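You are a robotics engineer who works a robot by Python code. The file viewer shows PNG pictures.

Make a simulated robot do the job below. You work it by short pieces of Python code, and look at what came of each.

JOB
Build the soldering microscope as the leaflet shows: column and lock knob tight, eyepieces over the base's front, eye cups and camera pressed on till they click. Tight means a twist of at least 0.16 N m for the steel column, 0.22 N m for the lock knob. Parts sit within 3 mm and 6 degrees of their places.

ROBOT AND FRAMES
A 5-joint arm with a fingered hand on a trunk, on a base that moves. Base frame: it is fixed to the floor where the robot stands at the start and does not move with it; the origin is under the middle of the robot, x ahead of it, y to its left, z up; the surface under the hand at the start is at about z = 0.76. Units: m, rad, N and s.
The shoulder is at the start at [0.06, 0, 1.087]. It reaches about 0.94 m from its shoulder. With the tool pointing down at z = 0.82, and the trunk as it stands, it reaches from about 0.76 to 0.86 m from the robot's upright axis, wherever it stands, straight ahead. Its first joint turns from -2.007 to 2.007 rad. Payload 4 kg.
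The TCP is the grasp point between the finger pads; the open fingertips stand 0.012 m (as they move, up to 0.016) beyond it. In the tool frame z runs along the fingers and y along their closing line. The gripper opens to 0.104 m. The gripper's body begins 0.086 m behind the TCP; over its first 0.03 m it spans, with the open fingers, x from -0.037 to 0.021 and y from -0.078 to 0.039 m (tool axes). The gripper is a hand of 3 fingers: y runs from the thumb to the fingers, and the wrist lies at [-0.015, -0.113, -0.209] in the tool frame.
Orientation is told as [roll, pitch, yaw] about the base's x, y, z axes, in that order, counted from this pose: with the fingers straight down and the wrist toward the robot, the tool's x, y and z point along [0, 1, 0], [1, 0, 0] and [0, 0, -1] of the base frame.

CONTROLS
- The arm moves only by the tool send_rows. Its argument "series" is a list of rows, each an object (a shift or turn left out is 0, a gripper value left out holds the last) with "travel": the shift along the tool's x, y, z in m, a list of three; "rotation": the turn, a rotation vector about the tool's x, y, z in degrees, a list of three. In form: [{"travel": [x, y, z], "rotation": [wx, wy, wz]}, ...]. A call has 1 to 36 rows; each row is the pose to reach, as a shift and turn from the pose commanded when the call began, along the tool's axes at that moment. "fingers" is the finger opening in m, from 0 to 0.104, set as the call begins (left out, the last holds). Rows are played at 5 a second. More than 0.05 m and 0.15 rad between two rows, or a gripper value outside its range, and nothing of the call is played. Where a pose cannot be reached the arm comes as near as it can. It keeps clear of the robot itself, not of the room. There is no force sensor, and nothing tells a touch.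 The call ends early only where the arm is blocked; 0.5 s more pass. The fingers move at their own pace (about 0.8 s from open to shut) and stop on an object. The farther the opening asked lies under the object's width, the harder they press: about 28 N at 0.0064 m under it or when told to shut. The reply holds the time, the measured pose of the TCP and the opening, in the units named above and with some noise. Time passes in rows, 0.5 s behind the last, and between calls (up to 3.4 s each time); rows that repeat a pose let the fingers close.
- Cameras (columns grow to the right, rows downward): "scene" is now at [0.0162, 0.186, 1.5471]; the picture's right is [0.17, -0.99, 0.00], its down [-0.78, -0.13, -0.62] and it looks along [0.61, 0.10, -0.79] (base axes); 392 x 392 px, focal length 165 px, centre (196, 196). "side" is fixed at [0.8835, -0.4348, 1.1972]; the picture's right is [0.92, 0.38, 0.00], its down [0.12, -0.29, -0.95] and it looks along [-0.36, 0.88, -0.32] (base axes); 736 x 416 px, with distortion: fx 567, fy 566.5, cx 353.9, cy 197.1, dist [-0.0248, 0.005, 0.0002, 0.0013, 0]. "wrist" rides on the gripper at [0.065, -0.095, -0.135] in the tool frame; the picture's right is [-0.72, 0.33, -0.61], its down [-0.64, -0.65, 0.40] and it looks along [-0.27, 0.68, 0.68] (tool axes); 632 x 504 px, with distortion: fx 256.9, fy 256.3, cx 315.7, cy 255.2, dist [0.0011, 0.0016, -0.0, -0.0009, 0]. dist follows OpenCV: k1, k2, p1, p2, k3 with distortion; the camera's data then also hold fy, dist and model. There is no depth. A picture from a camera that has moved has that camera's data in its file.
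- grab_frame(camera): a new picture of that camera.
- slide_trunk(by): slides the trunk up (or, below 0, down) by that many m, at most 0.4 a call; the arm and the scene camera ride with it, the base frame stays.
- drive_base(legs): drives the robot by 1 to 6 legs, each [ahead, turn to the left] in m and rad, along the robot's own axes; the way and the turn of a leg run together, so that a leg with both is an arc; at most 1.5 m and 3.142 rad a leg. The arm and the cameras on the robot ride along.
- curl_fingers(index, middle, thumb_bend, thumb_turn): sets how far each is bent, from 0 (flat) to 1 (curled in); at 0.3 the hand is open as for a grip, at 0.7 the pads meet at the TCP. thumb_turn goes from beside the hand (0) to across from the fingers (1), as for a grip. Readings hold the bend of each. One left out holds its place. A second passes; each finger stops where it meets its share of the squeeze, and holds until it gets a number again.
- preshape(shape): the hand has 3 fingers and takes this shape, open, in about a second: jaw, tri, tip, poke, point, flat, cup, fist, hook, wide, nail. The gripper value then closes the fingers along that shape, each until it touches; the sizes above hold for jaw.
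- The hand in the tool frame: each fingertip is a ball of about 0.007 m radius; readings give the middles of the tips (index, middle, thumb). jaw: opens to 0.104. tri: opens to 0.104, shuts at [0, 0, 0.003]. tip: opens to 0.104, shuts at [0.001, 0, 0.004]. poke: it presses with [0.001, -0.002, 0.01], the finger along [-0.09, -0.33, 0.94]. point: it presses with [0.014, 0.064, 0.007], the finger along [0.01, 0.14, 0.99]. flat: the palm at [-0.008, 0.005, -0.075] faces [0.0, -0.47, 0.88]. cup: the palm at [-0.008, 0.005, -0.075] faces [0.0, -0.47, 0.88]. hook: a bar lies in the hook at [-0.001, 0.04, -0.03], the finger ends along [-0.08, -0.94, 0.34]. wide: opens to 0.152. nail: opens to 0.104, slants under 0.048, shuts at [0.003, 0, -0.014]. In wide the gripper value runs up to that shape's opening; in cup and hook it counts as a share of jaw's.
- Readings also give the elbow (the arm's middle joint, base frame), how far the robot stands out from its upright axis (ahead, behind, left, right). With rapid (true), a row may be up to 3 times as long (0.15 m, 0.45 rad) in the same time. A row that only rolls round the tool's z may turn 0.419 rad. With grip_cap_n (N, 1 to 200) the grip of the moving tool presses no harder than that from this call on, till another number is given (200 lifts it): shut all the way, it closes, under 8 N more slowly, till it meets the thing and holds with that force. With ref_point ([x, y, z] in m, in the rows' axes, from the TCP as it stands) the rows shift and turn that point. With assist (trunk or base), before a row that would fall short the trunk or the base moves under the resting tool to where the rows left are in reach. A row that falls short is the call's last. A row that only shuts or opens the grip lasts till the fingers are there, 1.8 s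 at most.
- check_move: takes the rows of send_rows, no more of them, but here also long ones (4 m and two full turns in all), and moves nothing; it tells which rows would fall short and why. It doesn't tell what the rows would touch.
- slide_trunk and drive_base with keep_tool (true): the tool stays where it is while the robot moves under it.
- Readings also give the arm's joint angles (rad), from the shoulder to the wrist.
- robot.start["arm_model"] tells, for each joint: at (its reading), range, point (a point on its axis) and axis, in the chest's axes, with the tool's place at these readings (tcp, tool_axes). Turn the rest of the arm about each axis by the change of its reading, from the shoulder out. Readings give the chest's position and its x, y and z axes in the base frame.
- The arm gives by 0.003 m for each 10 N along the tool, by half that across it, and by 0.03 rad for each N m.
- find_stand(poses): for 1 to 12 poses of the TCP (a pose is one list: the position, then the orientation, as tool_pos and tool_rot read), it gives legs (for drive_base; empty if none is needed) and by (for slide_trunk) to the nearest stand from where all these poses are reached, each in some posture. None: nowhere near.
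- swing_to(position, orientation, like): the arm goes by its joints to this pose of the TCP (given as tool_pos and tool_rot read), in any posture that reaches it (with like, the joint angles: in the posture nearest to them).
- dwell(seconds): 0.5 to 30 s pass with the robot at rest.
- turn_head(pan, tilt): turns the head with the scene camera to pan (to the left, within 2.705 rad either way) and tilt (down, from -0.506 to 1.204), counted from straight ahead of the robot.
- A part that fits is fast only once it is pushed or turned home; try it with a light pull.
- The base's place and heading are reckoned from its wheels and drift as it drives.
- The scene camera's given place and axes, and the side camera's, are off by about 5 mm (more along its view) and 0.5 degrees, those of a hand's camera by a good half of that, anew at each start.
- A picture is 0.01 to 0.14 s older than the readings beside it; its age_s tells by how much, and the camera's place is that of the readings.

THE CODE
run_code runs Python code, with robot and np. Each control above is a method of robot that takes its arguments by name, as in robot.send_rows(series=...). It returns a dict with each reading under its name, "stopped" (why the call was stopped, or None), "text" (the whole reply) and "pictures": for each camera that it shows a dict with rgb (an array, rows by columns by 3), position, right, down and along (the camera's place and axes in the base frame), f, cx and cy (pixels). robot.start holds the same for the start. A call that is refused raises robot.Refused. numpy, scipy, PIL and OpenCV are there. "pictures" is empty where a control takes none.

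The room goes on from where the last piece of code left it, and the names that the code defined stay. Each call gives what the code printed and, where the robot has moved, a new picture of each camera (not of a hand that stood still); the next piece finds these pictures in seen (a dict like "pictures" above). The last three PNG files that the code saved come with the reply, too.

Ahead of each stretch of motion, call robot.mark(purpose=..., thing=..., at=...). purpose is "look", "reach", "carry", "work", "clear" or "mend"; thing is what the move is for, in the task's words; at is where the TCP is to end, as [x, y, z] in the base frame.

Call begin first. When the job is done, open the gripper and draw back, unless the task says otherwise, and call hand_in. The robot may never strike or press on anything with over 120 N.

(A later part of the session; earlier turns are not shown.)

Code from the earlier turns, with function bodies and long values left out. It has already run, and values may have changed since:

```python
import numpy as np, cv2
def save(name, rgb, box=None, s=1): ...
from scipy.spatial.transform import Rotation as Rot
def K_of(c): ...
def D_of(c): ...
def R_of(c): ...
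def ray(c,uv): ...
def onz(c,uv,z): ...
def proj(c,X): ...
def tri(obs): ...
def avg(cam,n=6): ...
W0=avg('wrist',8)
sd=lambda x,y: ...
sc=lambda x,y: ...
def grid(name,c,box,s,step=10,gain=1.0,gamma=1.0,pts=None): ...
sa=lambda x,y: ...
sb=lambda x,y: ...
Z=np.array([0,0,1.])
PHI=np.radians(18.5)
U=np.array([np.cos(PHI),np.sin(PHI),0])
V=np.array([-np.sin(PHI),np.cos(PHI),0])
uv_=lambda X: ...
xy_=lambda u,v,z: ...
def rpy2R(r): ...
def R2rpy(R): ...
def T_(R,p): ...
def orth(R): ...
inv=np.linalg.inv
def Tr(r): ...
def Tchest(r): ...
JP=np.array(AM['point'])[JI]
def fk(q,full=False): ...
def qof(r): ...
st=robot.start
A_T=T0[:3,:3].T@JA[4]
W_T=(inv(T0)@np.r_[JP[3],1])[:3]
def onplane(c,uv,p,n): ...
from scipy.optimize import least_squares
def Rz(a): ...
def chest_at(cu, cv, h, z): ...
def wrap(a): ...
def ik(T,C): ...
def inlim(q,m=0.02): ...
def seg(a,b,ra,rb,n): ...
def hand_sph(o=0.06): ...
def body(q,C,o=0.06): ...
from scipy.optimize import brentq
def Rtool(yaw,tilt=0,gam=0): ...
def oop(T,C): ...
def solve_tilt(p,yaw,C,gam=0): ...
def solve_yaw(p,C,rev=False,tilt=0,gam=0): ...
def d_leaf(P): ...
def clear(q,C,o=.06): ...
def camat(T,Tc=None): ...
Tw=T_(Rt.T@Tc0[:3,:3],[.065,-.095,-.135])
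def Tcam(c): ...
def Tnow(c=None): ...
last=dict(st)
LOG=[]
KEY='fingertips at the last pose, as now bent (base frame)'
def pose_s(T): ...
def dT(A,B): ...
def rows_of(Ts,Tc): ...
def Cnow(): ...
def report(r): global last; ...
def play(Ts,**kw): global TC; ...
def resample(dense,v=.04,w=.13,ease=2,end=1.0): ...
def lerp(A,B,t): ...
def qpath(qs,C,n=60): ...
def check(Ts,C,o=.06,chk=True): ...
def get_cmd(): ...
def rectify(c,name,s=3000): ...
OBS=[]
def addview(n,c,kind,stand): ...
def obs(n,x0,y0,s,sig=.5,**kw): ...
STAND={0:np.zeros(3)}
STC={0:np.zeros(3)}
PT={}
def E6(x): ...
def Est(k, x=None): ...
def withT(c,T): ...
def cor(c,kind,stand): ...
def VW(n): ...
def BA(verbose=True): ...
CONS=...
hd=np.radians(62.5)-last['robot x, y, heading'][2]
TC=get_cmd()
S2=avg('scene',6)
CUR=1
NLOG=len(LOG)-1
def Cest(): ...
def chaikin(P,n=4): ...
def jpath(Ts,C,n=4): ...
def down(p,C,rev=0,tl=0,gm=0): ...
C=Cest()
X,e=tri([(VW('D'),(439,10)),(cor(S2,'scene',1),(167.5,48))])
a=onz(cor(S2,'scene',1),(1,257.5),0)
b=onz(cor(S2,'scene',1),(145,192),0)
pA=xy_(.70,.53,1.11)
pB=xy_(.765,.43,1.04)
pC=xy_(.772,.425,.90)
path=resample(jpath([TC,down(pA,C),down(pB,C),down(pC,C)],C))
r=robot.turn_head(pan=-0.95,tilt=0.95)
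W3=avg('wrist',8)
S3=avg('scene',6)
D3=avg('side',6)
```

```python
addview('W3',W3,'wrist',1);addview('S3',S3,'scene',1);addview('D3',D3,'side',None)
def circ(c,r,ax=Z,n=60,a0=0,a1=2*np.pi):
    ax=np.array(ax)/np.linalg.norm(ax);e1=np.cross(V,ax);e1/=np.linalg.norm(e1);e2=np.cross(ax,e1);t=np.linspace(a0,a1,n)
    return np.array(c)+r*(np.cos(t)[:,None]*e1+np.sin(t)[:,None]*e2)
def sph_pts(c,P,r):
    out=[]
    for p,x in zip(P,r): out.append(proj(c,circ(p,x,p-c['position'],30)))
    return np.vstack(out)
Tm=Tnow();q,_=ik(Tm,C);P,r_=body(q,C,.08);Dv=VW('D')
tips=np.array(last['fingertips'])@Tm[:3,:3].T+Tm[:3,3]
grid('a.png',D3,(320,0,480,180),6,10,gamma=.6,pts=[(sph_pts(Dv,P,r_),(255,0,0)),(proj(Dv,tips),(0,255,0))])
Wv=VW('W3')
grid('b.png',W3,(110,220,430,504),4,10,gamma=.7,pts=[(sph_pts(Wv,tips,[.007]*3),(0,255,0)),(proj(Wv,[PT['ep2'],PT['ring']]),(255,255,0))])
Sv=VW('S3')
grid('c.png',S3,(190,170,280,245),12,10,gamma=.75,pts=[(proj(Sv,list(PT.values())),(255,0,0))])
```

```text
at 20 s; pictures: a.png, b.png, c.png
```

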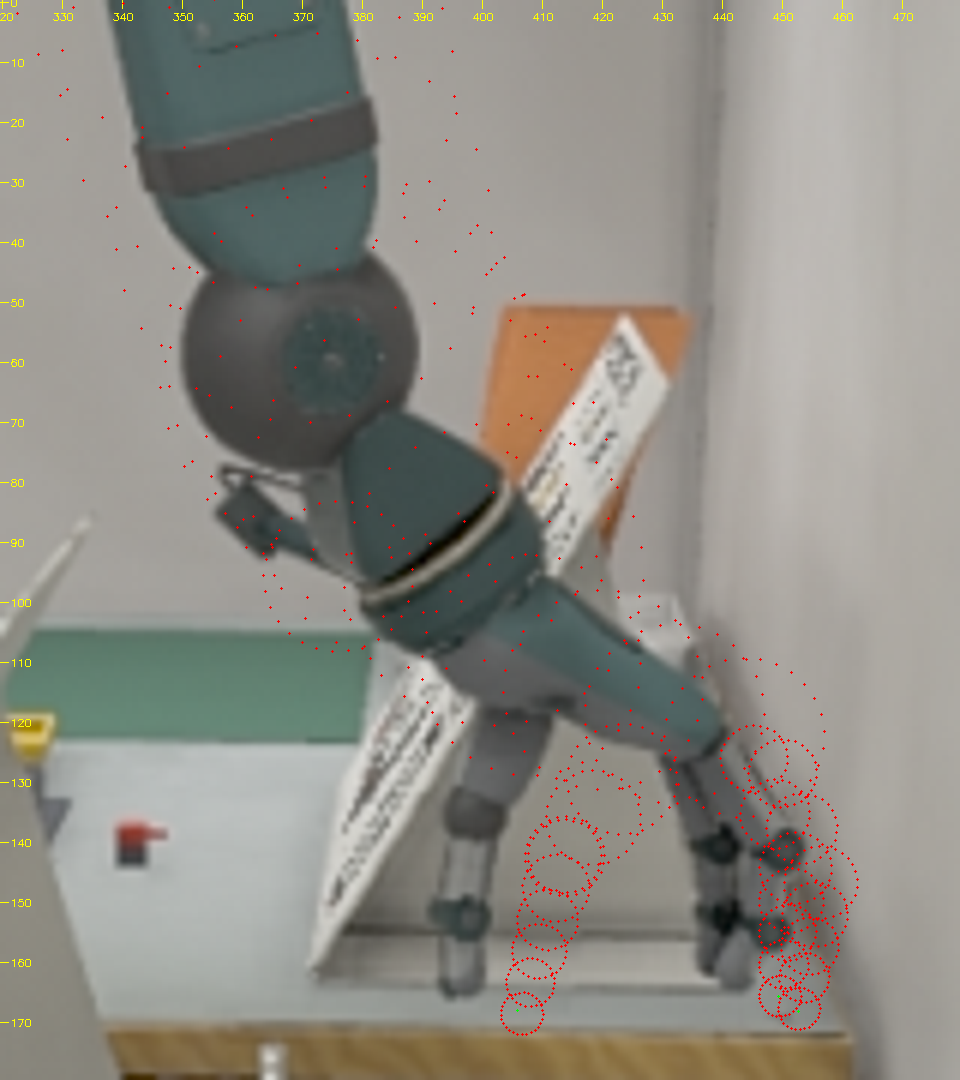

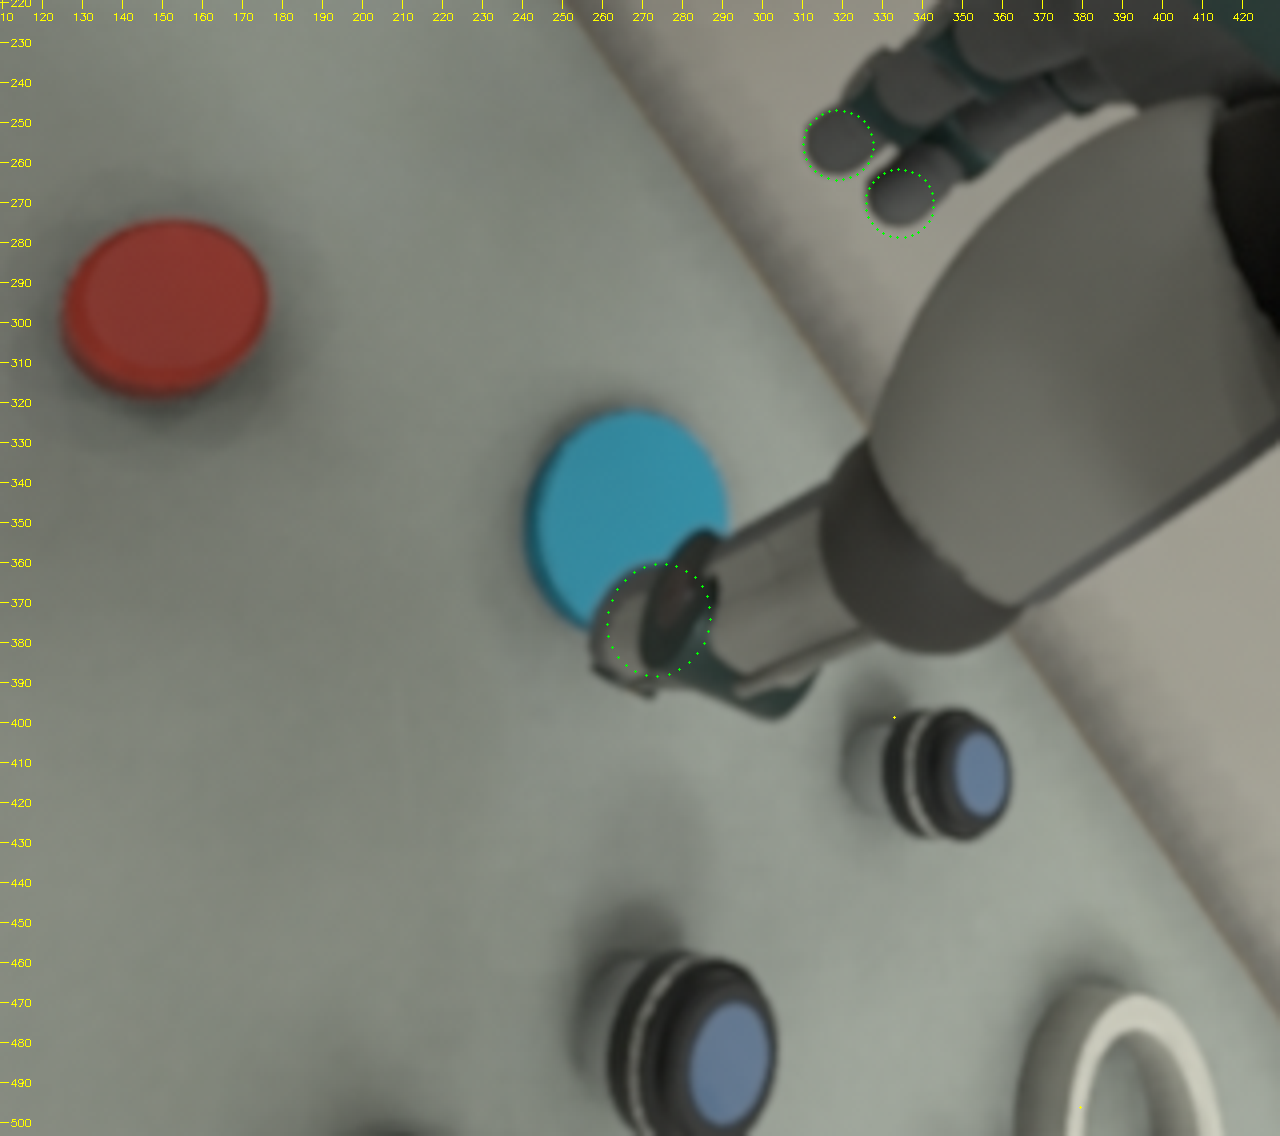

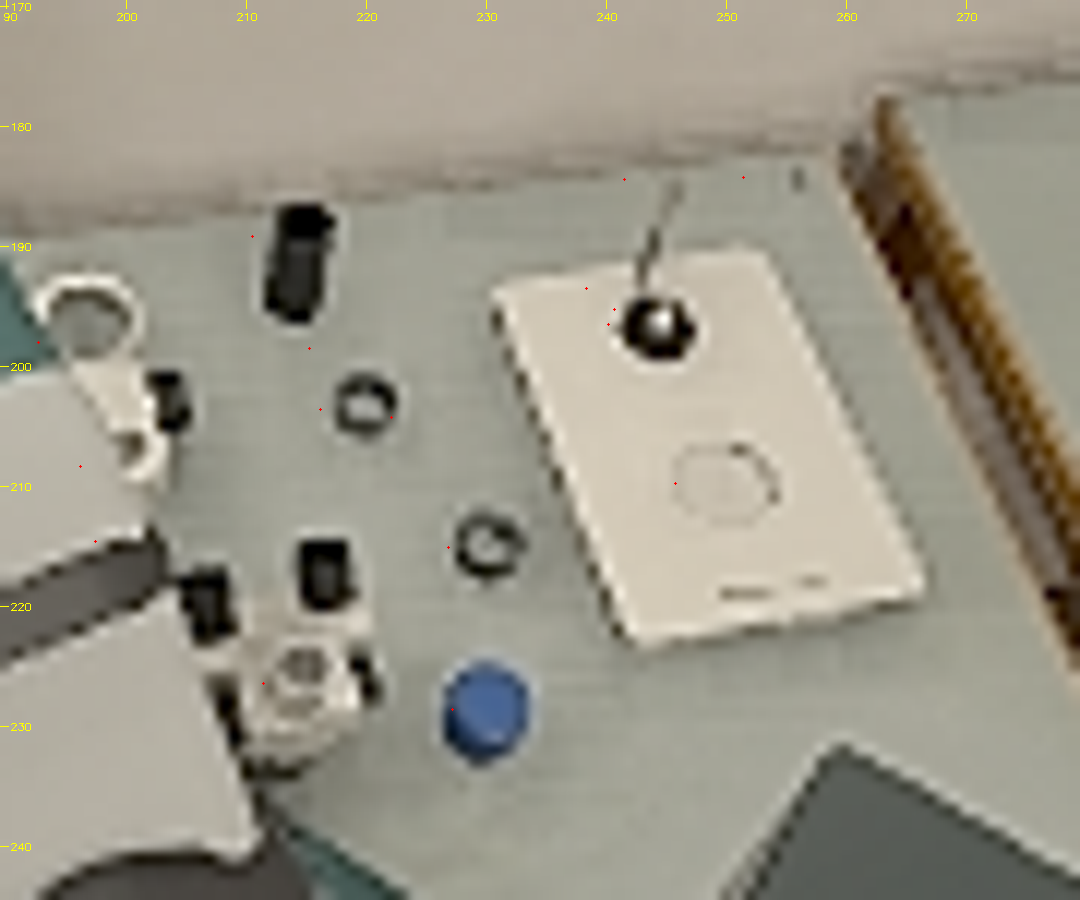

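```python
from scipy.ndimage import map_coordinates,gaussian_filter
def edges(c,P,inner,rng=3.,ch=None,sign=0):
    """edge points along the normals of the projected curve P; inner: px inside"""
    im=np.asarray(c['rgb'],float);px=proj(c,P);t=np.gradient(px,axis=0);n=np.stack([t[:,1],-t[:,0]],1);n/=np.linalg.norm(n,axis=1)[:,None]
    if inner is not None and ((px-inner)*n).sum()<0: n=-n
    s=np.arange(-rng,rng+.01,.2);Q=px[:,None]+n[:,None]*s[None,:,None]
    v=np.stack([map_coordinates(gaussian_filter(im[...,k],.6),[Q[...,1],Q[...,0]],order=3,mode='nearest') for k in range(3)],-1)
    g=np.gradient(v,axis=1)/.2
    if ch is not None: g=g@np.array(ch,float);g=g*sign if sign else abs(g)
    elif sign: g=g.mean(-1)*sign
    else: g=np.linalg.norm(g,axis=-1)
    i=g.argmax(1);ok=(i>0)&(i<len(s)-1)&(px[:,0]>1)&(px[:,1]>1)&(px[:,0]<im.shape[1]-2)&(px[:,1]<im.shape[0]-2);w=g.max(1)
    return Q[np.arange(len(px)),i][ok],w[ok]
def fitc(c,X,r,ax=Z,arc=(0,360),rng=3,ch=None,sign=0,fixr=False,it=3):
    X=np.array(X,float);ax=np.array(ax)/np.linalg.norm(ax);e1=np.cross(V,ax);e1/=np.linalg.norm(e1);e2=np.cross(ax,e1)
    for k in range(it):
        E,w=edges(c,circ(X,r,ax,72,*np.radians(arc)),proj(c,X),rng if k==0 else min(rng,2),ch,sign)
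        E=E[w>.35*np.median(w)];Y=np.array([onplane(c,e,X,ax) for e in E])-X;Y=np.stack([Y@e1,Y@e2],1)
        s=least_squares(lambda x:np.r_[np.linalg.norm(Y-x[:2],axis=1)-x[2],(x[2]-r)*(100 if fixr else 0)],[0,0,r],loss='cauchy',f_scale=.0004,x_scale=1e-3)
        X=X+s.x[0]*e1+s.x[1]*e2;r=s.x[2]
    return X,r,np.median(abs(s.fun)),E
def fobs(n,k,px,z,r,sig=.35,**kw):
    c=VW(n);X,r,e,E=fitc(c,onz(c,px,z),r,**kw);p=proj(c,X);obs(n,0,0,1,sig,**{k:p});print(n,k,'px',np.round(p,2),'moved',np.round(p-px,1),'r %.2f res %.2f'%(r*1000,e*1000));return E
obs('D',340,165,7,red=(426,263),plate=(635,410),ep1=(405,403),coltop=(178,72))
obs('W3',110,220,4,red=(171,297),ep1=(729,1063),ep2=(980,773),plate=(633,523))
obs('S3',190,170,12,.4,sleeve=(307,220),cup2=(366,402),cup1=(490,545),cam=(490,702),rec=(725,484),stud=(661,317),screw=(797,179),ring=(88,318),port=(305,665),bore=(128,447))
TOOL=[]
def tobs(view,stand,T,pt,px,sig=.6): TOOL.append((view,stand,T.copy(),np.array(pt,float),np.array(px,float),sig))
def toolres(): return np.concatenate([(proj(VW(v),(Est(s)@T@np.r_[p,1])[:3])-px)/sg for v,s,T,p,px,sg in TOOL])
f=lambda x,y:(320+(x+.5)/6-.5,(y+.5)/6-.5)
tobs('D',1,Tm,last['fingertips'][2],f(461,976),1);tobs('D',1,Tm,last['fingertips'][1],f(733,972),1)
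Tst=Tnow(W0);tobs('D',0,Tst,st['fingertips'][2],sb(541,575),1.2)
tobs('W3',1,Tm,last['fingertips'][0],(110+838/4-.4,220+143/4-.4),1);tobs('W3',1,Tm,last['fingertips'][1],(110+899/4-.4,220+196/4-.4),1)
CONS.append(toolres);CONS.append(lambda:(PT['ep1'][2]-PT['ep2'][2])/.0003)
BA(False)
E1=fobs('W3','plate',OBS[[o[:2] for o in OBS].index(('W3','plate'))][2],.773,.028,ch=[-1,.5,1],arc=(0,220),sign=-1)
E2=fobs('D','plate',(430.3,223.1),.773,.028,ch=[-1,.5,1],arc=(-20,200),sign=-1)
BA();print(toolres())
grid('a.png',W3,(230,310,310,390),8,10,gamma=.7,pts=[(E1,(255,0,0))])
```

```text
wrist [ 0.6  0.9  4.1 -1.4 -2.   1.1] +- [0.7 0.7 1.  2.3 2.7 1.2]
side [-0.2  1.3 -2.4  2.3  1.  -0. ] +- [2.2 2.1 3.1 2.4 2.5 3. ]
scene [-2.2 -0.1 -2.  -6.5  4.1 -0.6] +- [3.1 3.2 3.7 3.3 3.2 3.9]
stand 1 [-10.    9.2  34.8] +- [1.4 2.3 4. ]
W3 plate px [269.37 349.26] moved [ 1.5 -1.1] r 28.55 res 0.01
D plate px [430.05 222.5 ] moved [-0.3 -0.6] r 27.14 res 0.03
D rms 0.21 []
W0 rms 0.42 []
W1 rms 0.18 []
S0 rms 0.20 []
W3 rms 0.04 []
S3 rms 0.26 []
wrist [ 0.6  0.9  4.1 -1.3 -2.1  1.1] +- [0.7 0.7 1.  2.3 2.7 1.2]
side [-0.3  1.3 -2.4  2.4  1.1 -0.2] +- [2.2 2.1 3.1 2.3 2.5 3. ]
scene [-2.2 -0.  -2.  -6.5  4.1 -0.6] +- [3.1 3.2 3.7 3.3 3.2 3.9]
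stand 1 [-10.    9.   35.1] +- [1.4 2.3 3.9]
bore [0.6869 0.1853 0.8035] [1.5 1.3 1.4]
cam [0.5152 0.0259 0.7971] [1.4 1.5 1.6]
cup1 [ 0.6155 -0.0057  0.7757] [1.1 0.9 1.3]
cup2 [0.7152 0.0402 0.7758] [1.4 1.1 1.3]
ep1 [0.7132 0.3356 0.8035] [1.7 1.4 1.2]
ep2 [0.8014 0.3132 0.8035] [1.9 1.4 1.2]
eye [0.6551 0.1828 0.7749] [1.4 1.2 1.5]
gold [0.4355 0.1652 0.7998] [0.9 0.8 1.6]
plate [0.7821 0.4201 0.7724] [2.  1.5 1.4]
port [0.5125 0.1311 0.8757] [1.  0.8 1.2]
rec [ 0.6314 -0.1428  0.776 ] [1.2 0.9 1.5]
red [0.7218 0.5304 0.7785] [2.1 1.8 2. ]
ring [0.7891 0.1906 0.7789] [1.9 2.4 1.8]
rod [ 0.7688 -0.1373  0.8795] [1.6 1.2 1.6]
rodb [ 0.7689 -0.1375  0.7768] [1.6 1.1 1.5]
screw [ 0.8468 -0.273   0.7586] [2.6 1.6 1.8]
sleeve [0.8024 0.0634 0.833 ] [1.6 1.5 1.4]
sp1 [0.7686 0.0314 0.7588] [1.6 1.4 1.5]
sp2 [ 0.7129 -0.0036  0.7588] [1.4 1.2 1.5]
stud [ 0.7368 -0.1387  0.7996] [1.5 1.  1.5]
studb [ 0.7368 -0.1387  0.7842] [1.5 1.  1.5]
[ 0.6156 -0.3068  0.4644  0.0951  0.4576  0.7303 -0.1242 -0.4007  0.2748  1.1024]
at 20 s; pictures: a.png
```

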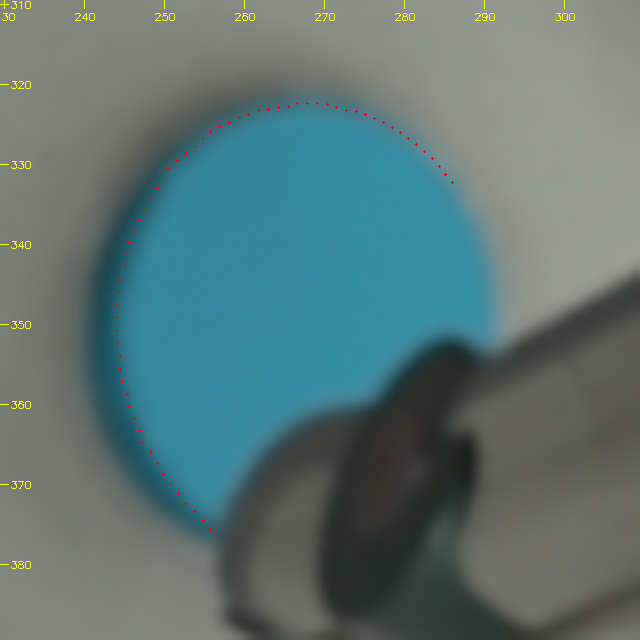

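```python
E1=fobs('W3','plate',(267.9,350.4),.770,.028,ch=[-1,.5,1],arc=(-45,170),sign=-1)
CONS.append(lambda:(PT['plate'][2]-PT['sp1'][2]-.010)/.001);CONS.append(lambda:(PT['sp1'][2]-.76)/.003)
BA(False);print(uv_(PT['plate']),PT['sp1'])
def hand_sph(o=0.06):
    h=o/2+0.007
    s=[(W_T,.042)]+seg(W_T+A_T*.04,W_T+A_T*0.085,.038,.039,3)+seg([-.008,-.04,-.112],[-.005,.025,-.086],.03,.022,4)+[(Tw[:3,3]-.012*Tw[:3,2],.024),(np.array([.03,-.09,-.145]),.02)]
    for x in (.006,-.011): s+=seg([x*1.5,.0345,-.078],[x*1.3,.025+h*.55,-.04],.011,.012,3)+seg([x*1.3,.025+h*.55,-.04],[x,h,.004],.012,.007,5)
    s+=seg([0,-.02,-.075],[0,-.02-h*.4,-.05],.016,.012,3)+seg([0,-.02-h*.4,-.05],[0,-h,.003],.012,.008,6)
    return np.array([p for p,r in s]),np.array([r for p,r in s])
def body(q,C,o=0.06):
    T,Ts=fk(q,True);T=C@T
    P,r=hand_sph(o);P=P@T[:3,:3].T+T[:3,3]
    el=(C@Ts[1]@np.r_[JP[2],1])[:3];wr=(C@Ts[2]@np.r_[JP[3],1])[:3];sh=(C@np.r_[JP[1],1])[:3]
    s=seg(el,wr,.065,.042,9)+seg(sh,el,.07,.07,7)
    return np.vstack([P,[p for p,_ in s]]),np.r_[r,[x for _,x in s]]
WALL=.875
Cw=lambda:Est(CUR)@Cest()
TCw=lambda:Est(CUR)@TC
Tmw=lambda:Est(CUR)@Tnow()
def go(Ts,**kw):
    ok=play([inv(Est(CUR))@T for T in Ts],**kw);print('   world',pose_s(Tmw()));return ok
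def chk(Ts,o=.06,srv=True):
    check(Ts,Cw(),o,False)
    if srv: print(robot.check_move(series=rows_of(Ts[:36],TCw()))['text'].split('\n')[0])
def fix(T,C):   # nearest reachable pose: turn about the upright through the TCP
    f=lambda a:oop(T_(Rz(a)@T[:3,:3],T[:3,3]),C);a=brentq(f,-.5,.5);return T_(Rz(a)@T[:3,:3],T[:3,3])
def cpath(Ts,n=3,C=None):
    C=Cw() if C is None else C
    R0_=Ts[0][:3,:3];Q=chaikin([np.r_[T[:3,3],Rot.from_matrix(R0_.T@T[:3,:3]).as_rotvec()] for T in Ts],n)
    P=[T_(R0_@Rot.from_rotvec(x[3:]).as_matrix(),x[:3]) for x in Q]
    return [P[0]]+[fix(lerp(A,B,t),C) for A,B in zip(P,P[1:]) for t in (.34,.67,1)]
def shift(T,d): return T_(T[:3,:3],T[:3,3]+np.array(d))
def grip_at(p,C,rev=0,tl=0,gm=0,off=(-.0013,0,.0035)):
    T=down(p,C,rev,tl,gm)
    for _ in range(2): T=down(p-T[:3,:3]@np.array(off),C,rev,tl,gm)
    return T
C=Cw();Tg=grip_at(PT['plate']+[0,0,-.0005],C);print(pose_s(Tg),pose_s(TCw()))
bias=Tmw()[:3,3]-TCw()[:3,3];print(bias)
Tg2=shift(Tg,-bias*[.6,.6,1])
path=resample(cpath([TCw(),shift(Tg2,[0,0,.05]),Tg2]),v=.03,end=.6);chk(path,.08)
go(path)
W4=avg('wrist',6);D4=avg('side',6);addview('W4',W4,'wrist',1)
c=VW('W4');grid('a.png',W4,(200,200,420,420),5,10,gamma=.7,pts=[(proj(c,circ(PT['plate'],.028)),(255,0,0))])
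grid('b.png',D4,(380,160,480,260),10,10,gamma=.7)
```

```text
W3 plate px [269.37 349.23] moved [ 1.5 -1.2] r 28.87 res 0.01
wrist [ 0.4  0.7  3.9 -2.1 -1.4  1. ] +- [0.7 0.7 0.9 2.2 2.6 1.2]
side [-1.3 -0.2 -0.3  0.8  1.6 -0.4] +- [2.1 2.  2.8 2.2 2.5 3. ]
scene [-2.6 -0.  -1.8 -6.5  4.9 -1.1] +- [3.1 3.2 3.7 3.3 3.2 3.9]
stand 1 [-10.5   8.7  36. ] +- [1.4 2.3 3.9]
[0.7818 0.4202 0.7714] [0.7181 0.2728 0.7601]
uvz [0.7814 0.4215 0.7744] rpy [ 0.   0.  14.3] uvz [0.757  0.4561 0.9001] rpy [ 0.  -0.  18.6]
[-0.0007 -0.002  -0.0007]
rows 8 leaflet 0.056 wall 0.028 oop 0.0000 limit 0.60 q4min 1.70
every row is in reach
t 21.8 stopped None | meas uvz [0.7945 0.3911 0.7729] rpy [ 0.1  0.1 12.5] open 0.08 bend [0.39, 0.39, 0.4, 0.99] q [ 0.552  1.29   1.705 -0.501  0.   ] chest [0.1478, 0.2804, 1.2703]
   cmd uvz [0.7962 0.3905 0.7753] rpy [-0.  -0.  12.3] | cmd-want mm 0.3 mrad 0.2 | meas-cmd uvz mm [-1.7  0.6 -2.3] rot mrad [0.9 1.3 3.7]
   world uvz [0.7808 0.423  0.7729] rpy [ 0.1  0.1 14.6]
at 22 s; pictures: scene, wrist, side, a.png, b.png
```

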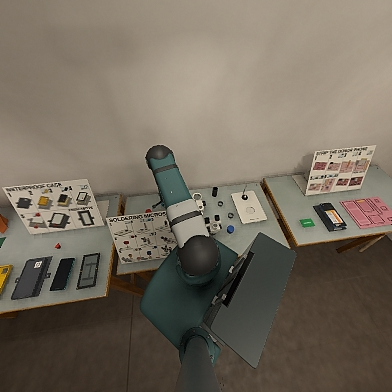

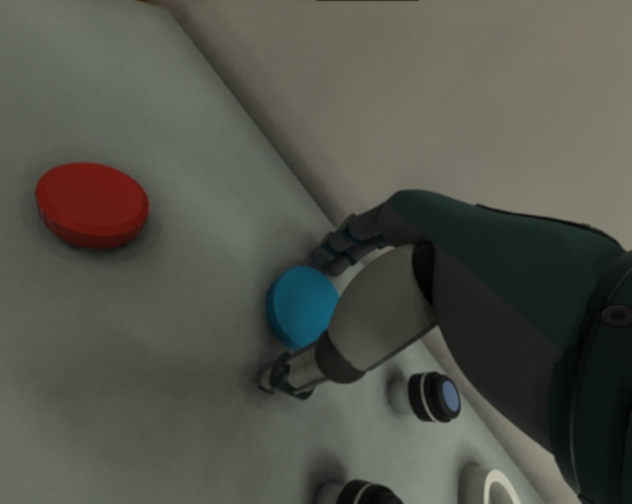

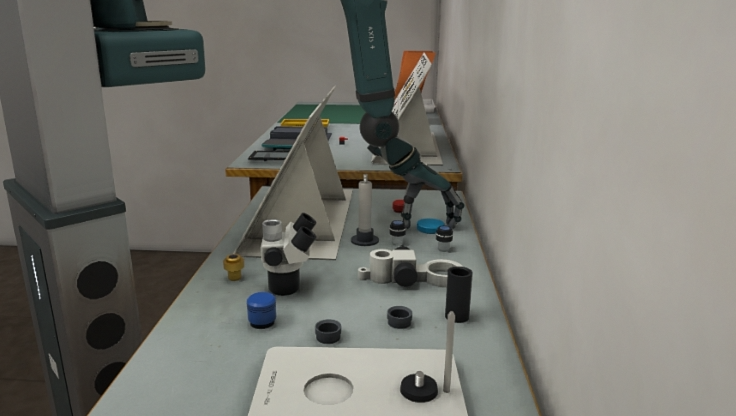

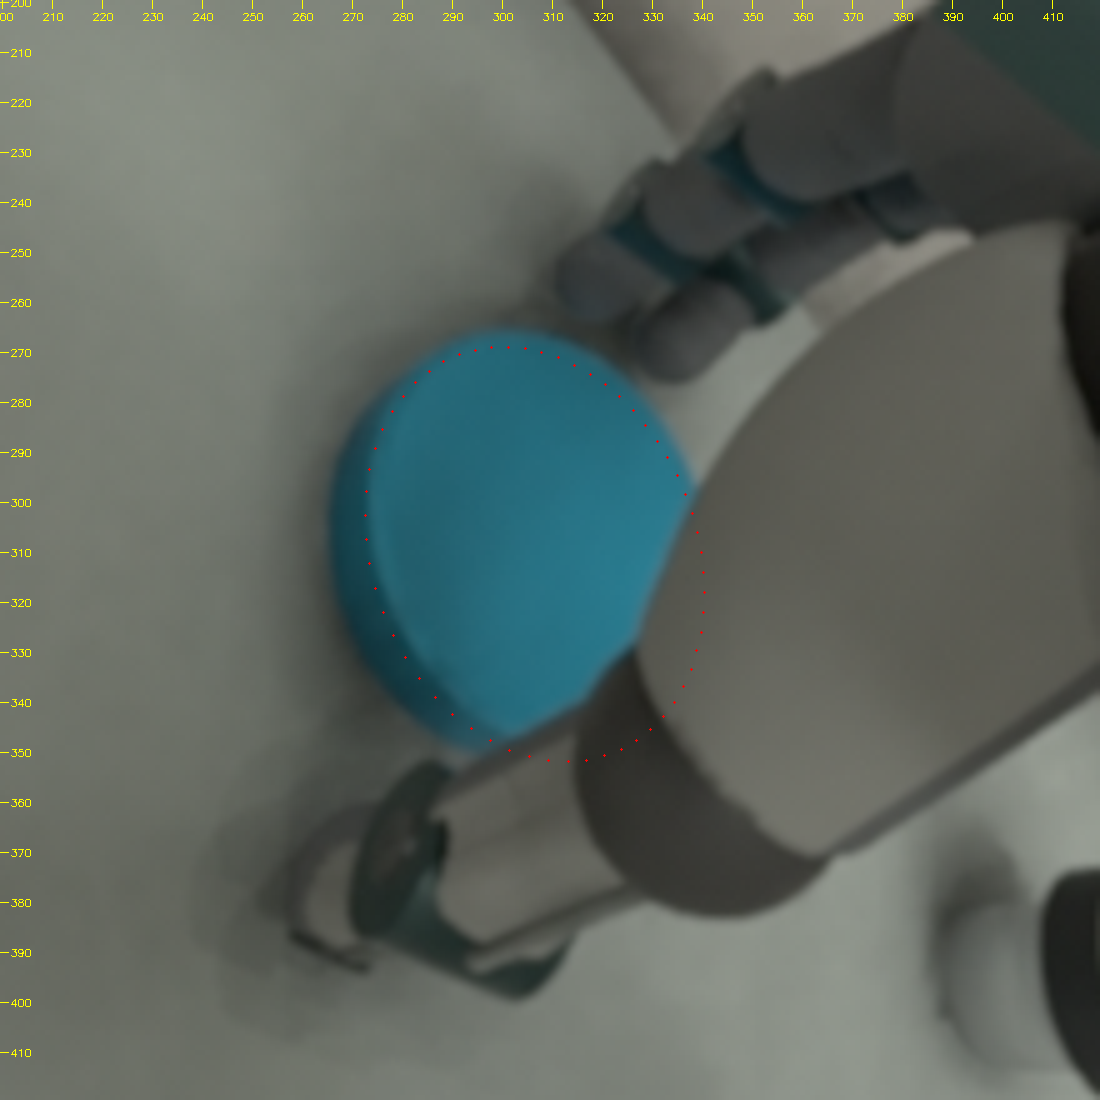

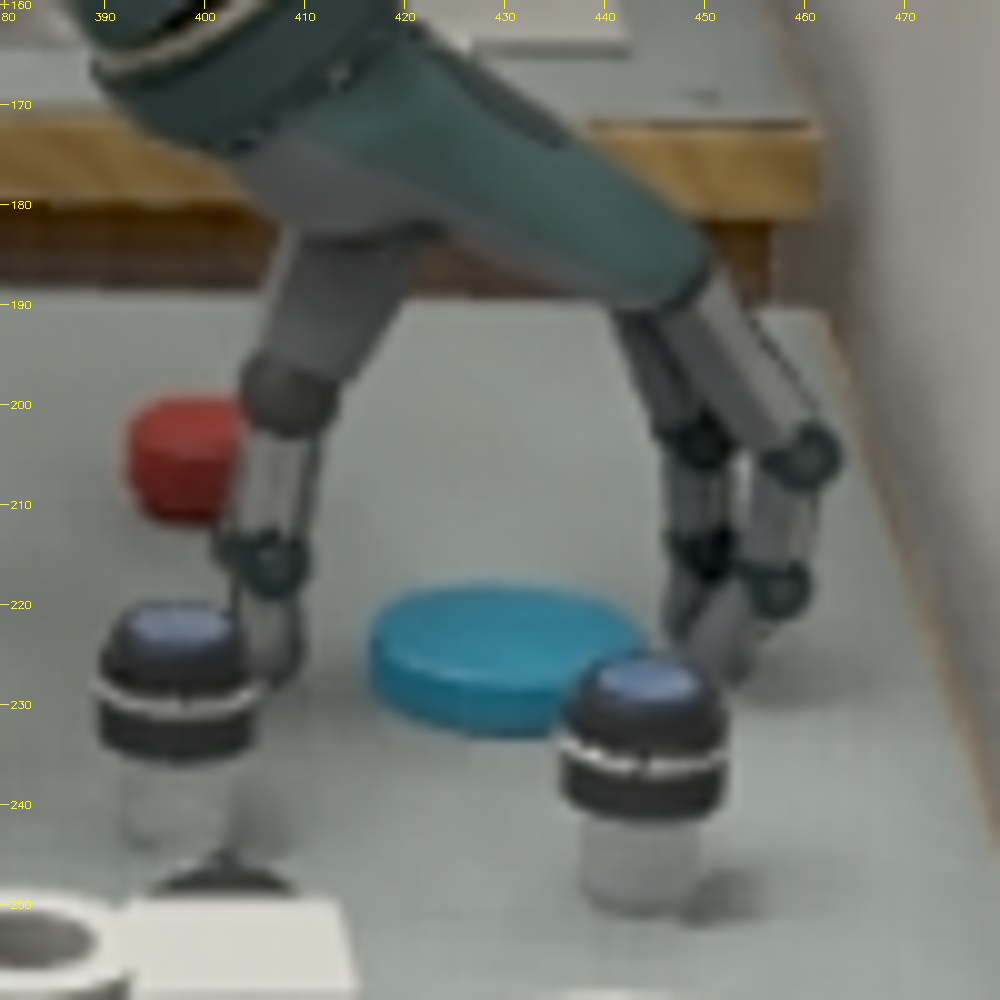

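```python
grid('c.png',W4,(20,140,480,504),2.5,20,gamma=.7)
T=shift(TCw(),.0015*TCw()[:3,1])
go([T],fingers=0.0,grip_cap_n=10);print(last['fingertips'])
W5=avg('wrist',6);addview('W5',W5,'wrist',1);c=VW('W5')
grid('a.png',W5,(220,220,400,400),5,10,gamma=.7,pts=[(proj(c,circ(PT['plate'],.028)),(255,0,0))])
```

```text
t 22.5 stopped None | meas uvz [0.7977 0.3904 0.7746] rpy [ 0.1 -0.1 12.4] open 0.0667 bend [0.43, 0.45, 0.45, 0.99] q [ 0.553  1.288  1.702 -0.496 -0.002] chest [0.1478, 0.2804, 1.2703]
   cmd uvz [0.7958 0.3903 0.775 ] rpy [-0.  -0.  12.3] | cmd-want mm 1.9 mrad 0.1 | meas-cmd uvz mm [ 1.9  0.2 -0.4] rot mrad [ 1.8 -0.4  1. ]
   world uvz [0.784  0.4224 0.7746] rpy [ 0.1 -0.1 14.4]
[[0.0058, 0.0414, 0.0036], [-0.0106, 0.0398, 0.0039], [0.0, -0.0399, 0.0035]]
at 23 s; pictures: scene, wrist, side, c.png, a.png
```

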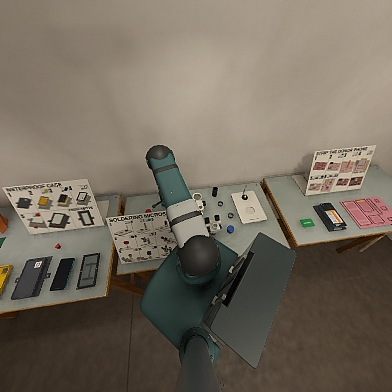

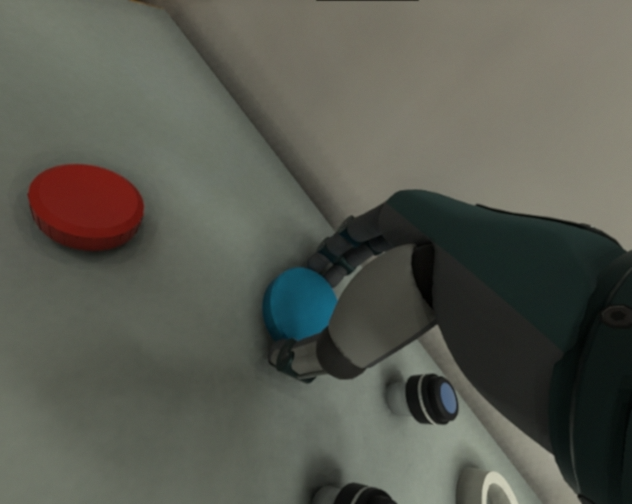

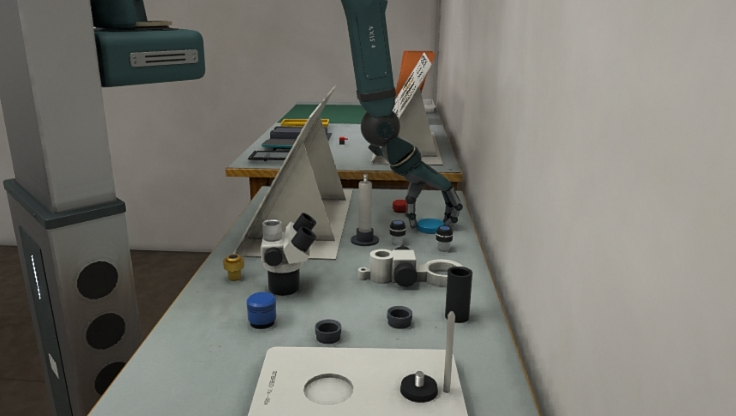

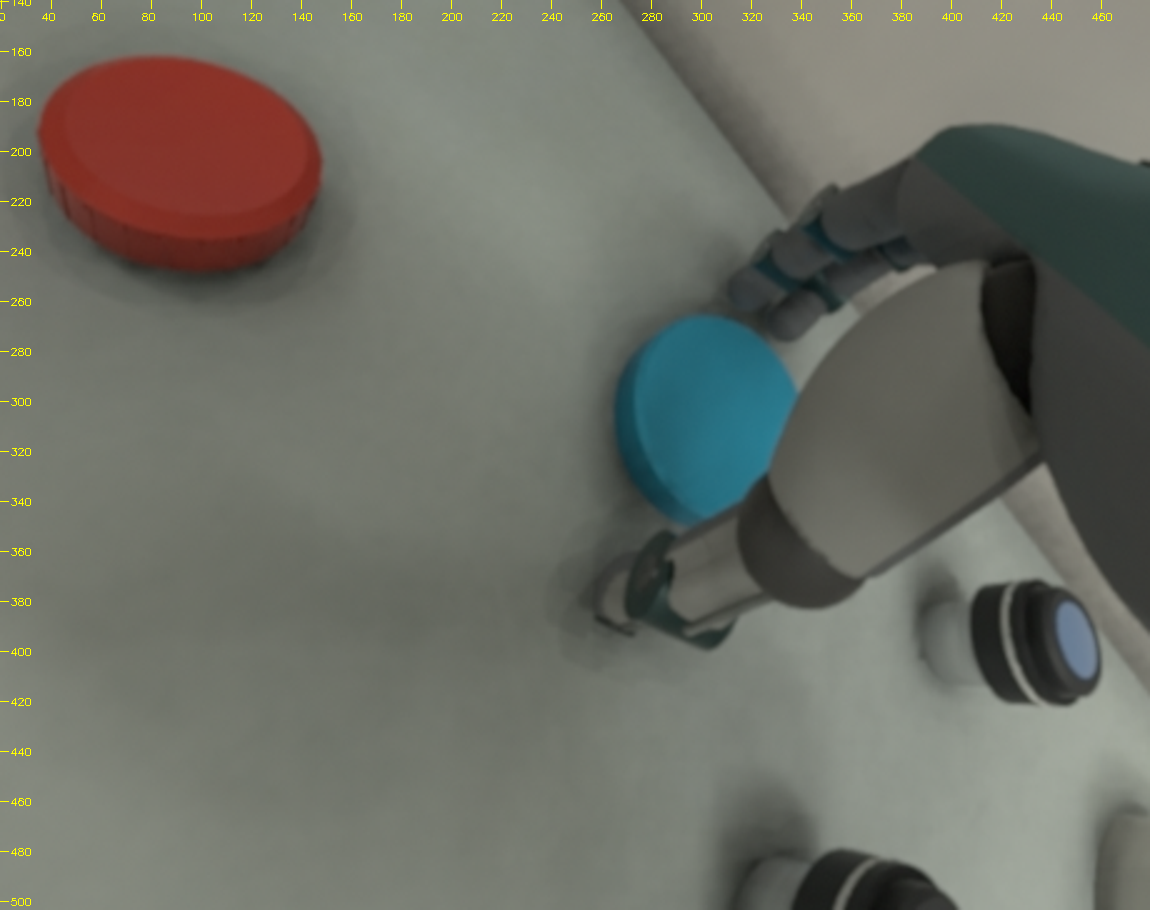

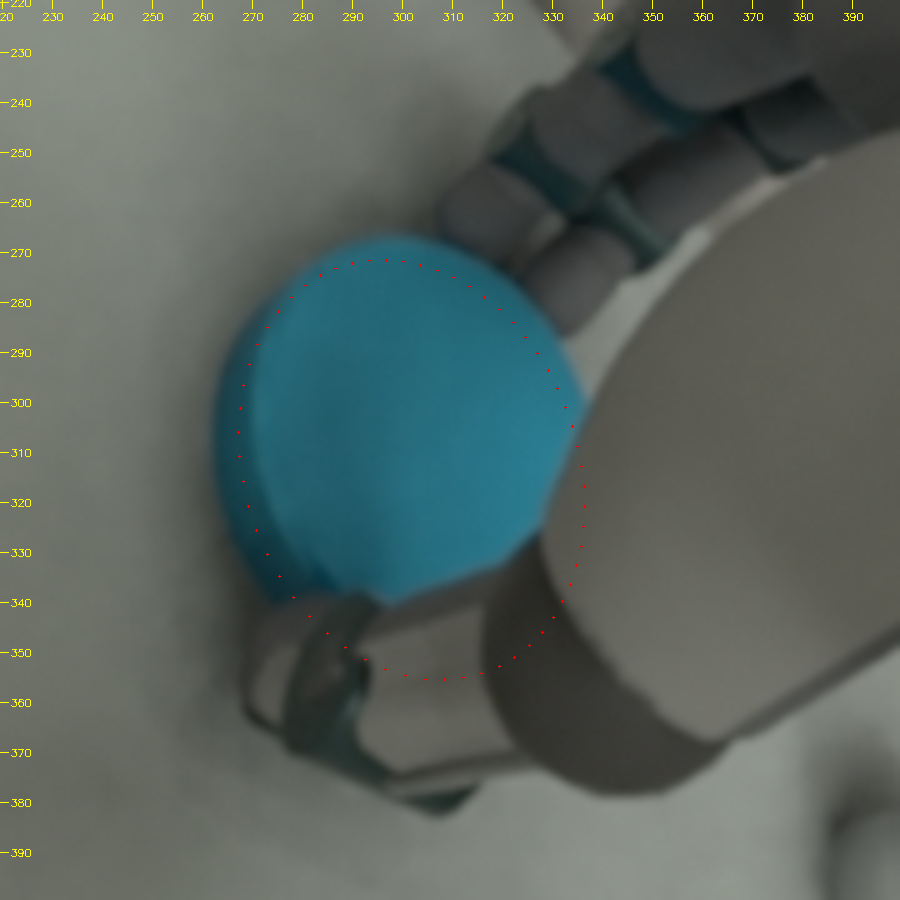

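```python
def get_cmd():
    global TIPS
    tr=np.array([[0,0,0],[1.4003,0,0],[0,1.4006,0],[-1.4004,0.0003,0.0004],[0.0005,-1.4002,-.0003],[0.0002,0.0007,0.0006]])
    ro=np.array([[0,0,0],[0,0,0],[170,0,0],[0,170,0],[0,0,170],[0,0,170.]])
    tp=np.array([robot.check_move(series=[{'travel':t.tolist(),'rotation':r.tolist()}])[KEY] for t,r in zip(tr,ro)])
    Rr=Rot.from_rotvec(np.radians(ro)).as_matrix();m=tp.mean(1);R=Rot.align_vectors(m-m.mean(0),tr-tr.mean(0))[0]
    def f(x):
        Rx=(Rot.from_rotvec(x[3:6])*R).as_matrix();return (x[:3]+(tr[:,None]+np.einsum('nij,kj->nki',Rr,x[6:].reshape(3,3)))@Rx.T-tp).ravel()
    s=least_squares(f,np.r_[m[0],0,0,0,np.ravel(last['fingertips'])]);TIPS=s.x[6:].reshape(3,3)
    if abs(s.fun).max()>.0012: print('   (get_cmd residual %.4f)'%abs(s.fun).max())
    return T_((Rot.from_rotvec(s.x[3:6])*R).as_matrix(),s.x[:3])
TC=get_cmd();print(pose_s(TC),pose_s(Tnow()),TIPS)
def sil(c,T,prof,creases=(),n=90):
    """visible outline points (object frame) of a turned part; prof: [(r,z)] outer profile, z rising"""
    prof=np.array(prof,float);o=(inv(T)@np.r_[c['position'],1])[:3];az=np.arctan2(o[1],o[0]);d=np.hypot(o[0],o[1]);cur=[]
    t=np.linspace(0,2*np.pi,n)
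    for r,z in list(map(tuple,prof))+list(creases):
        if r>0: cur.append((np.stack([r*np.cos(t),r*np.sin(t),0*t+z],1),(r,z) in list(creases)))
    for (r0,z0),(r1,z1) in zip(prof,prof[1:]):
        if z1-z0<.003: continue
        k=(r1-r0)/(z1-z0);ca=(r0+k*(o[2]-z0))/d
        if abs(ca)>=1: continue
        s=np.linspace(.08,.92,max(4,int((z1-z0)/.0015)))
        for a in (az+np.arccos(ca),az-np.arccos(ca)):
            rr=r0+(r1-r0)*s;cur.append((np.stack([rr*np.cos(a),rr*np.sin(a),z0+(z1-z0)*s],1),False))
    def hit(P,s0,s1):
        dr=o-P;dr/=np.linalg.norm(dr,axis=1)[:,None];Q=P[:,None]+dr[:,None]*np.arange(s0,s1,.0003)[None,:,None]
        Rr=np.interp(Q[...,2],prof[:,1]+1e-7*np.arange(len(prof)),prof[:,0],left=-1,right=-1)
        return (np.hypot(Q[...,0],Q[...,1])<Rr-.00006).any(1)
    out=[]
    for P,cr in cur:
        vis=~hit(P,.0003,.12)
        if not cr: vis&=~hit(P,-.12,0)
        tg=np.gradient(P,axis=0)
        out+=[np.r_[p,g/np.linalg.norm(g)] for p,g in zip(P[vis],tg[vis])]
    return np.array(out)
def apply(T,P): return np.asarray(P)@T[:3,:3].T+T[:3,3]
def snap(c,X,Tg,rng,ch=None):
    px=proj(c,X).reshape(-1,2);t=proj(c,X+1e-4*Tg).reshape(-1,2)-px;n=np.stack([t[:,1],-t[:,0]],1);n/=np.linalg.norm(n,axis=1)[:,None]
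    if '_g' not in c: c['_g']=[gaussian_filter(np.asarray(c['rgb'],float)[...,k],.5) for k in range(3)]
    s=np.arange(-rng,rng+.01,.2);Q=px[:,None]+n[:,None]*s[None,:,None]
    v=np.stack([map_coordinates(c['_g'][k],[Q[...,1],Q[...,0]],order=3,mode='nearest') for k in range(3)],-1);g=np.gradient(v,axis=1)/.2
    g=np.linalg.norm(g,axis=-1) if ch is None else abs(g@np.array(ch,float))
    i=g.argmax(1);H,W=c['rgb'].shape[:2];ok=(i>0)&(i<len(s)-1)&(px[:,0]>2)&(px[:,1]>2)&(px[:,0]<W-3)&(px[:,1]<H-3)&(g.max(1)>2)
    return Q[np.arange(len(px)),i],n,ok,g.max(1)
def fitm(views,T,model,dof='xy',rng=(4,2.5,1.6),ch=None,masks=None,prior=None,quiet=False):
    """model(c,T)->points+tangents; dof in bench axes: x,y,z shifts, a,b,c turns; g: outline bias px"""
    Bm=np.stack([U,V,Z],1);idx=['xyzabc'.index(k) for k in dof if k!='g'];Ti=T.copy();acc=np.zeros(len(idx))
    def mv(x):
        d=np.zeros(6);d[idx]=x[:len(idx)];return T_(Rot.from_rotvec(Bm@d[3:]).as_matrix()@Ti[:3,:3],Ti[:3,3]+Bm@d[:3])
    x=np.zeros(len(idx)+len(views))
    for rg in rng:
        T=mv(x);dat=[]
        for j,c in enumerate(views):
            M=model(c,T);X=apply(T,M[:,:3]);E,n,ok,w=snap(c,X,M[:,3:]@T[:3,:3].T,rg,ch)
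            if masks and masks[j] is not None: ok&=masks[j](E)
            px=proj(c,X);sg=np.sign(((px-px.mean(0))*n).sum(1));w=np.sqrt(np.minimum(w/np.median(w[ok]),1))
            dat.append((c,M[ok,:3],E[ok],(n*sg[:,None])[ok],w[ok]))
        def f(x):
            T=mv(x);r=[w*(((proj(c,apply(T,M)).reshape(-1,2)-E)*n).sum(1)+x[len(idx)+j]) for j,(c,M,E,n,w) in enumerate(dat)]
            return np.concatenate(r+[x[len(idx):]*(1 if 'g' in dof else 100),x[:len(idx)]/(np.array(prior) if prior else 1)])
        s=least_squares(f,x,loss='cauchy',f_scale=.5,x_scale=np.r_[[1e-3]*len(idx),[1]*len(views)]);x=s.x
    T=mv(x)
    if not quiet: print('fit',dof,'moved',np.round(1000*x[:len(idx)],1),'bias',np.round(x[len(idx):],2),'med res %.2f'%np.median(abs(s.fun)),'n',[len(d[1]) for d in dat],'-> uvz',np.round(uv_(T[:3,3]),4),'axis',np.round(uv_(T[:3,2]),3))
    return T
def rev(prof,creases=()): return lambda c,T:sil(c,T,prof,creases)
def outl(c,T,model): return proj(c,apply(T,model(c,T)[:,:3]))
def show(name,c,items,s=None,pad=15,gamma=.7,box=None):
    cols=[(255,0,0),(0,255,0),(255,255,0),(0,255,255),(255,0,255)];pts=[(outl(c,T,m),cols[i%5]) for i,(T,m) in enumerate(items)];a=np.vstack([p for p,_ in pts]);H,W=c['rgb'].shape[:2]
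    box=box or (max(0,int(a[:,0].min()-pad)),max(0,int(a[:,1].min()-pad)),min(W,int(a[:,0].max()+pad)),min(H,int(a[:,1].max()+pad)))
    s=s or max(1,int(900/max(box[2]-box[0],box[3]-box[1])));grid(name,c,box,s,10,gamma=gamma,pts=pts);print(name,'box',box,'s',s)
RB=Rz(PHI);at_=lambda u,v,z:T_(RB,xy_(u,v,z))
mPlate=rev([(.0275,0),(.029,.0015),(.029,.0085),(.0275,.010)])
obs('W4',20,140,2.5,.7,ep2=(1077,640));obs('W4',20,140,2.5,1.5,red=(180,132))
OBS[:]=[o for o in OBS if o[1]!='plate'];CONS.pop(-2);BA(False)
Tp=fitm([VW('W3'),VW('W4'),VW('D')],at_(.783,.420,.760),mPlate,'xyzg',ch=[-1,.3,.7])
W5=avg('wrist',6);addview('W5',W5,'wrist',1)
Tp5=fitm([VW('W5')],Tp,mPlate,'xyg',ch=[-1,.3,.7]);print(inv(Tmw())@Tp5)
show('a.png',VW('W5'),[(Tp5,mPlate)]);show('b.png',VW('W4'),[(Tp,mPlate)]);show('c.png',VW('D'),[(Tp,mPlate)])
```

```text
uvz [0.7976 0.3907 0.775 ] rpy [ 0.   0.  12.3] uvz [0.7977 0.3904 0.7746] rpy [ 0.1 -0.1 12.4] [[ 0.006   0.037   0.0042]
 [-0.0109  0.0338  0.0042]
 [-0.0001 -0.0348  0.0033]]
wrist [ 0.2  1.5  3.6  1.  -0.9  1.6] +- [0.7 0.7 0.9 2.  2.4 1.1]
side [ 0.5  2.7 -3.4  4.7  0.4 -0.9] +- [2.1 2.  2.9 2.1 2.4 2.9]
scene [-1.8  0.1 -2.5 -6.1  3.3 -0.2] +- [3.  3.2 3.7 3.3 3.1 3.9]
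stand 1 [-9.8  8.8 34.8] +- [1.4 2.3 4. ]
fit xyzg moved [-0.1 -0.5  3.4] bias [-0.38  0.91  0.27] med res 0.24 n [63, 68, 95] -> uvz [0.7829 0.4195 0.7634] axis [0. 0. 1.]
fit xyg moved [ 1.8 -0.4] bias [0.89] med res 0.20 n [29] -> uvz [0.7847 0.4191 0.7634] axis [0. 0. 1.]
[[-0.2481  0.9687  0.0015 -0.0024]
 [ 0.9687  0.2481  0.0009 -0.0008]
 [ 0.0005  0.0017 -1.      0.0112]
 [ 0.      0.      0.      1.    ]]
a.png box (248, 253, 354, 371) s 7
b.png box (251, 251, 357, 369) s 7
c.png box (401, 203, 459, 247) s 15
at 23 s; pictures: scene, wrist, side, a.png, b.png, c.png
```

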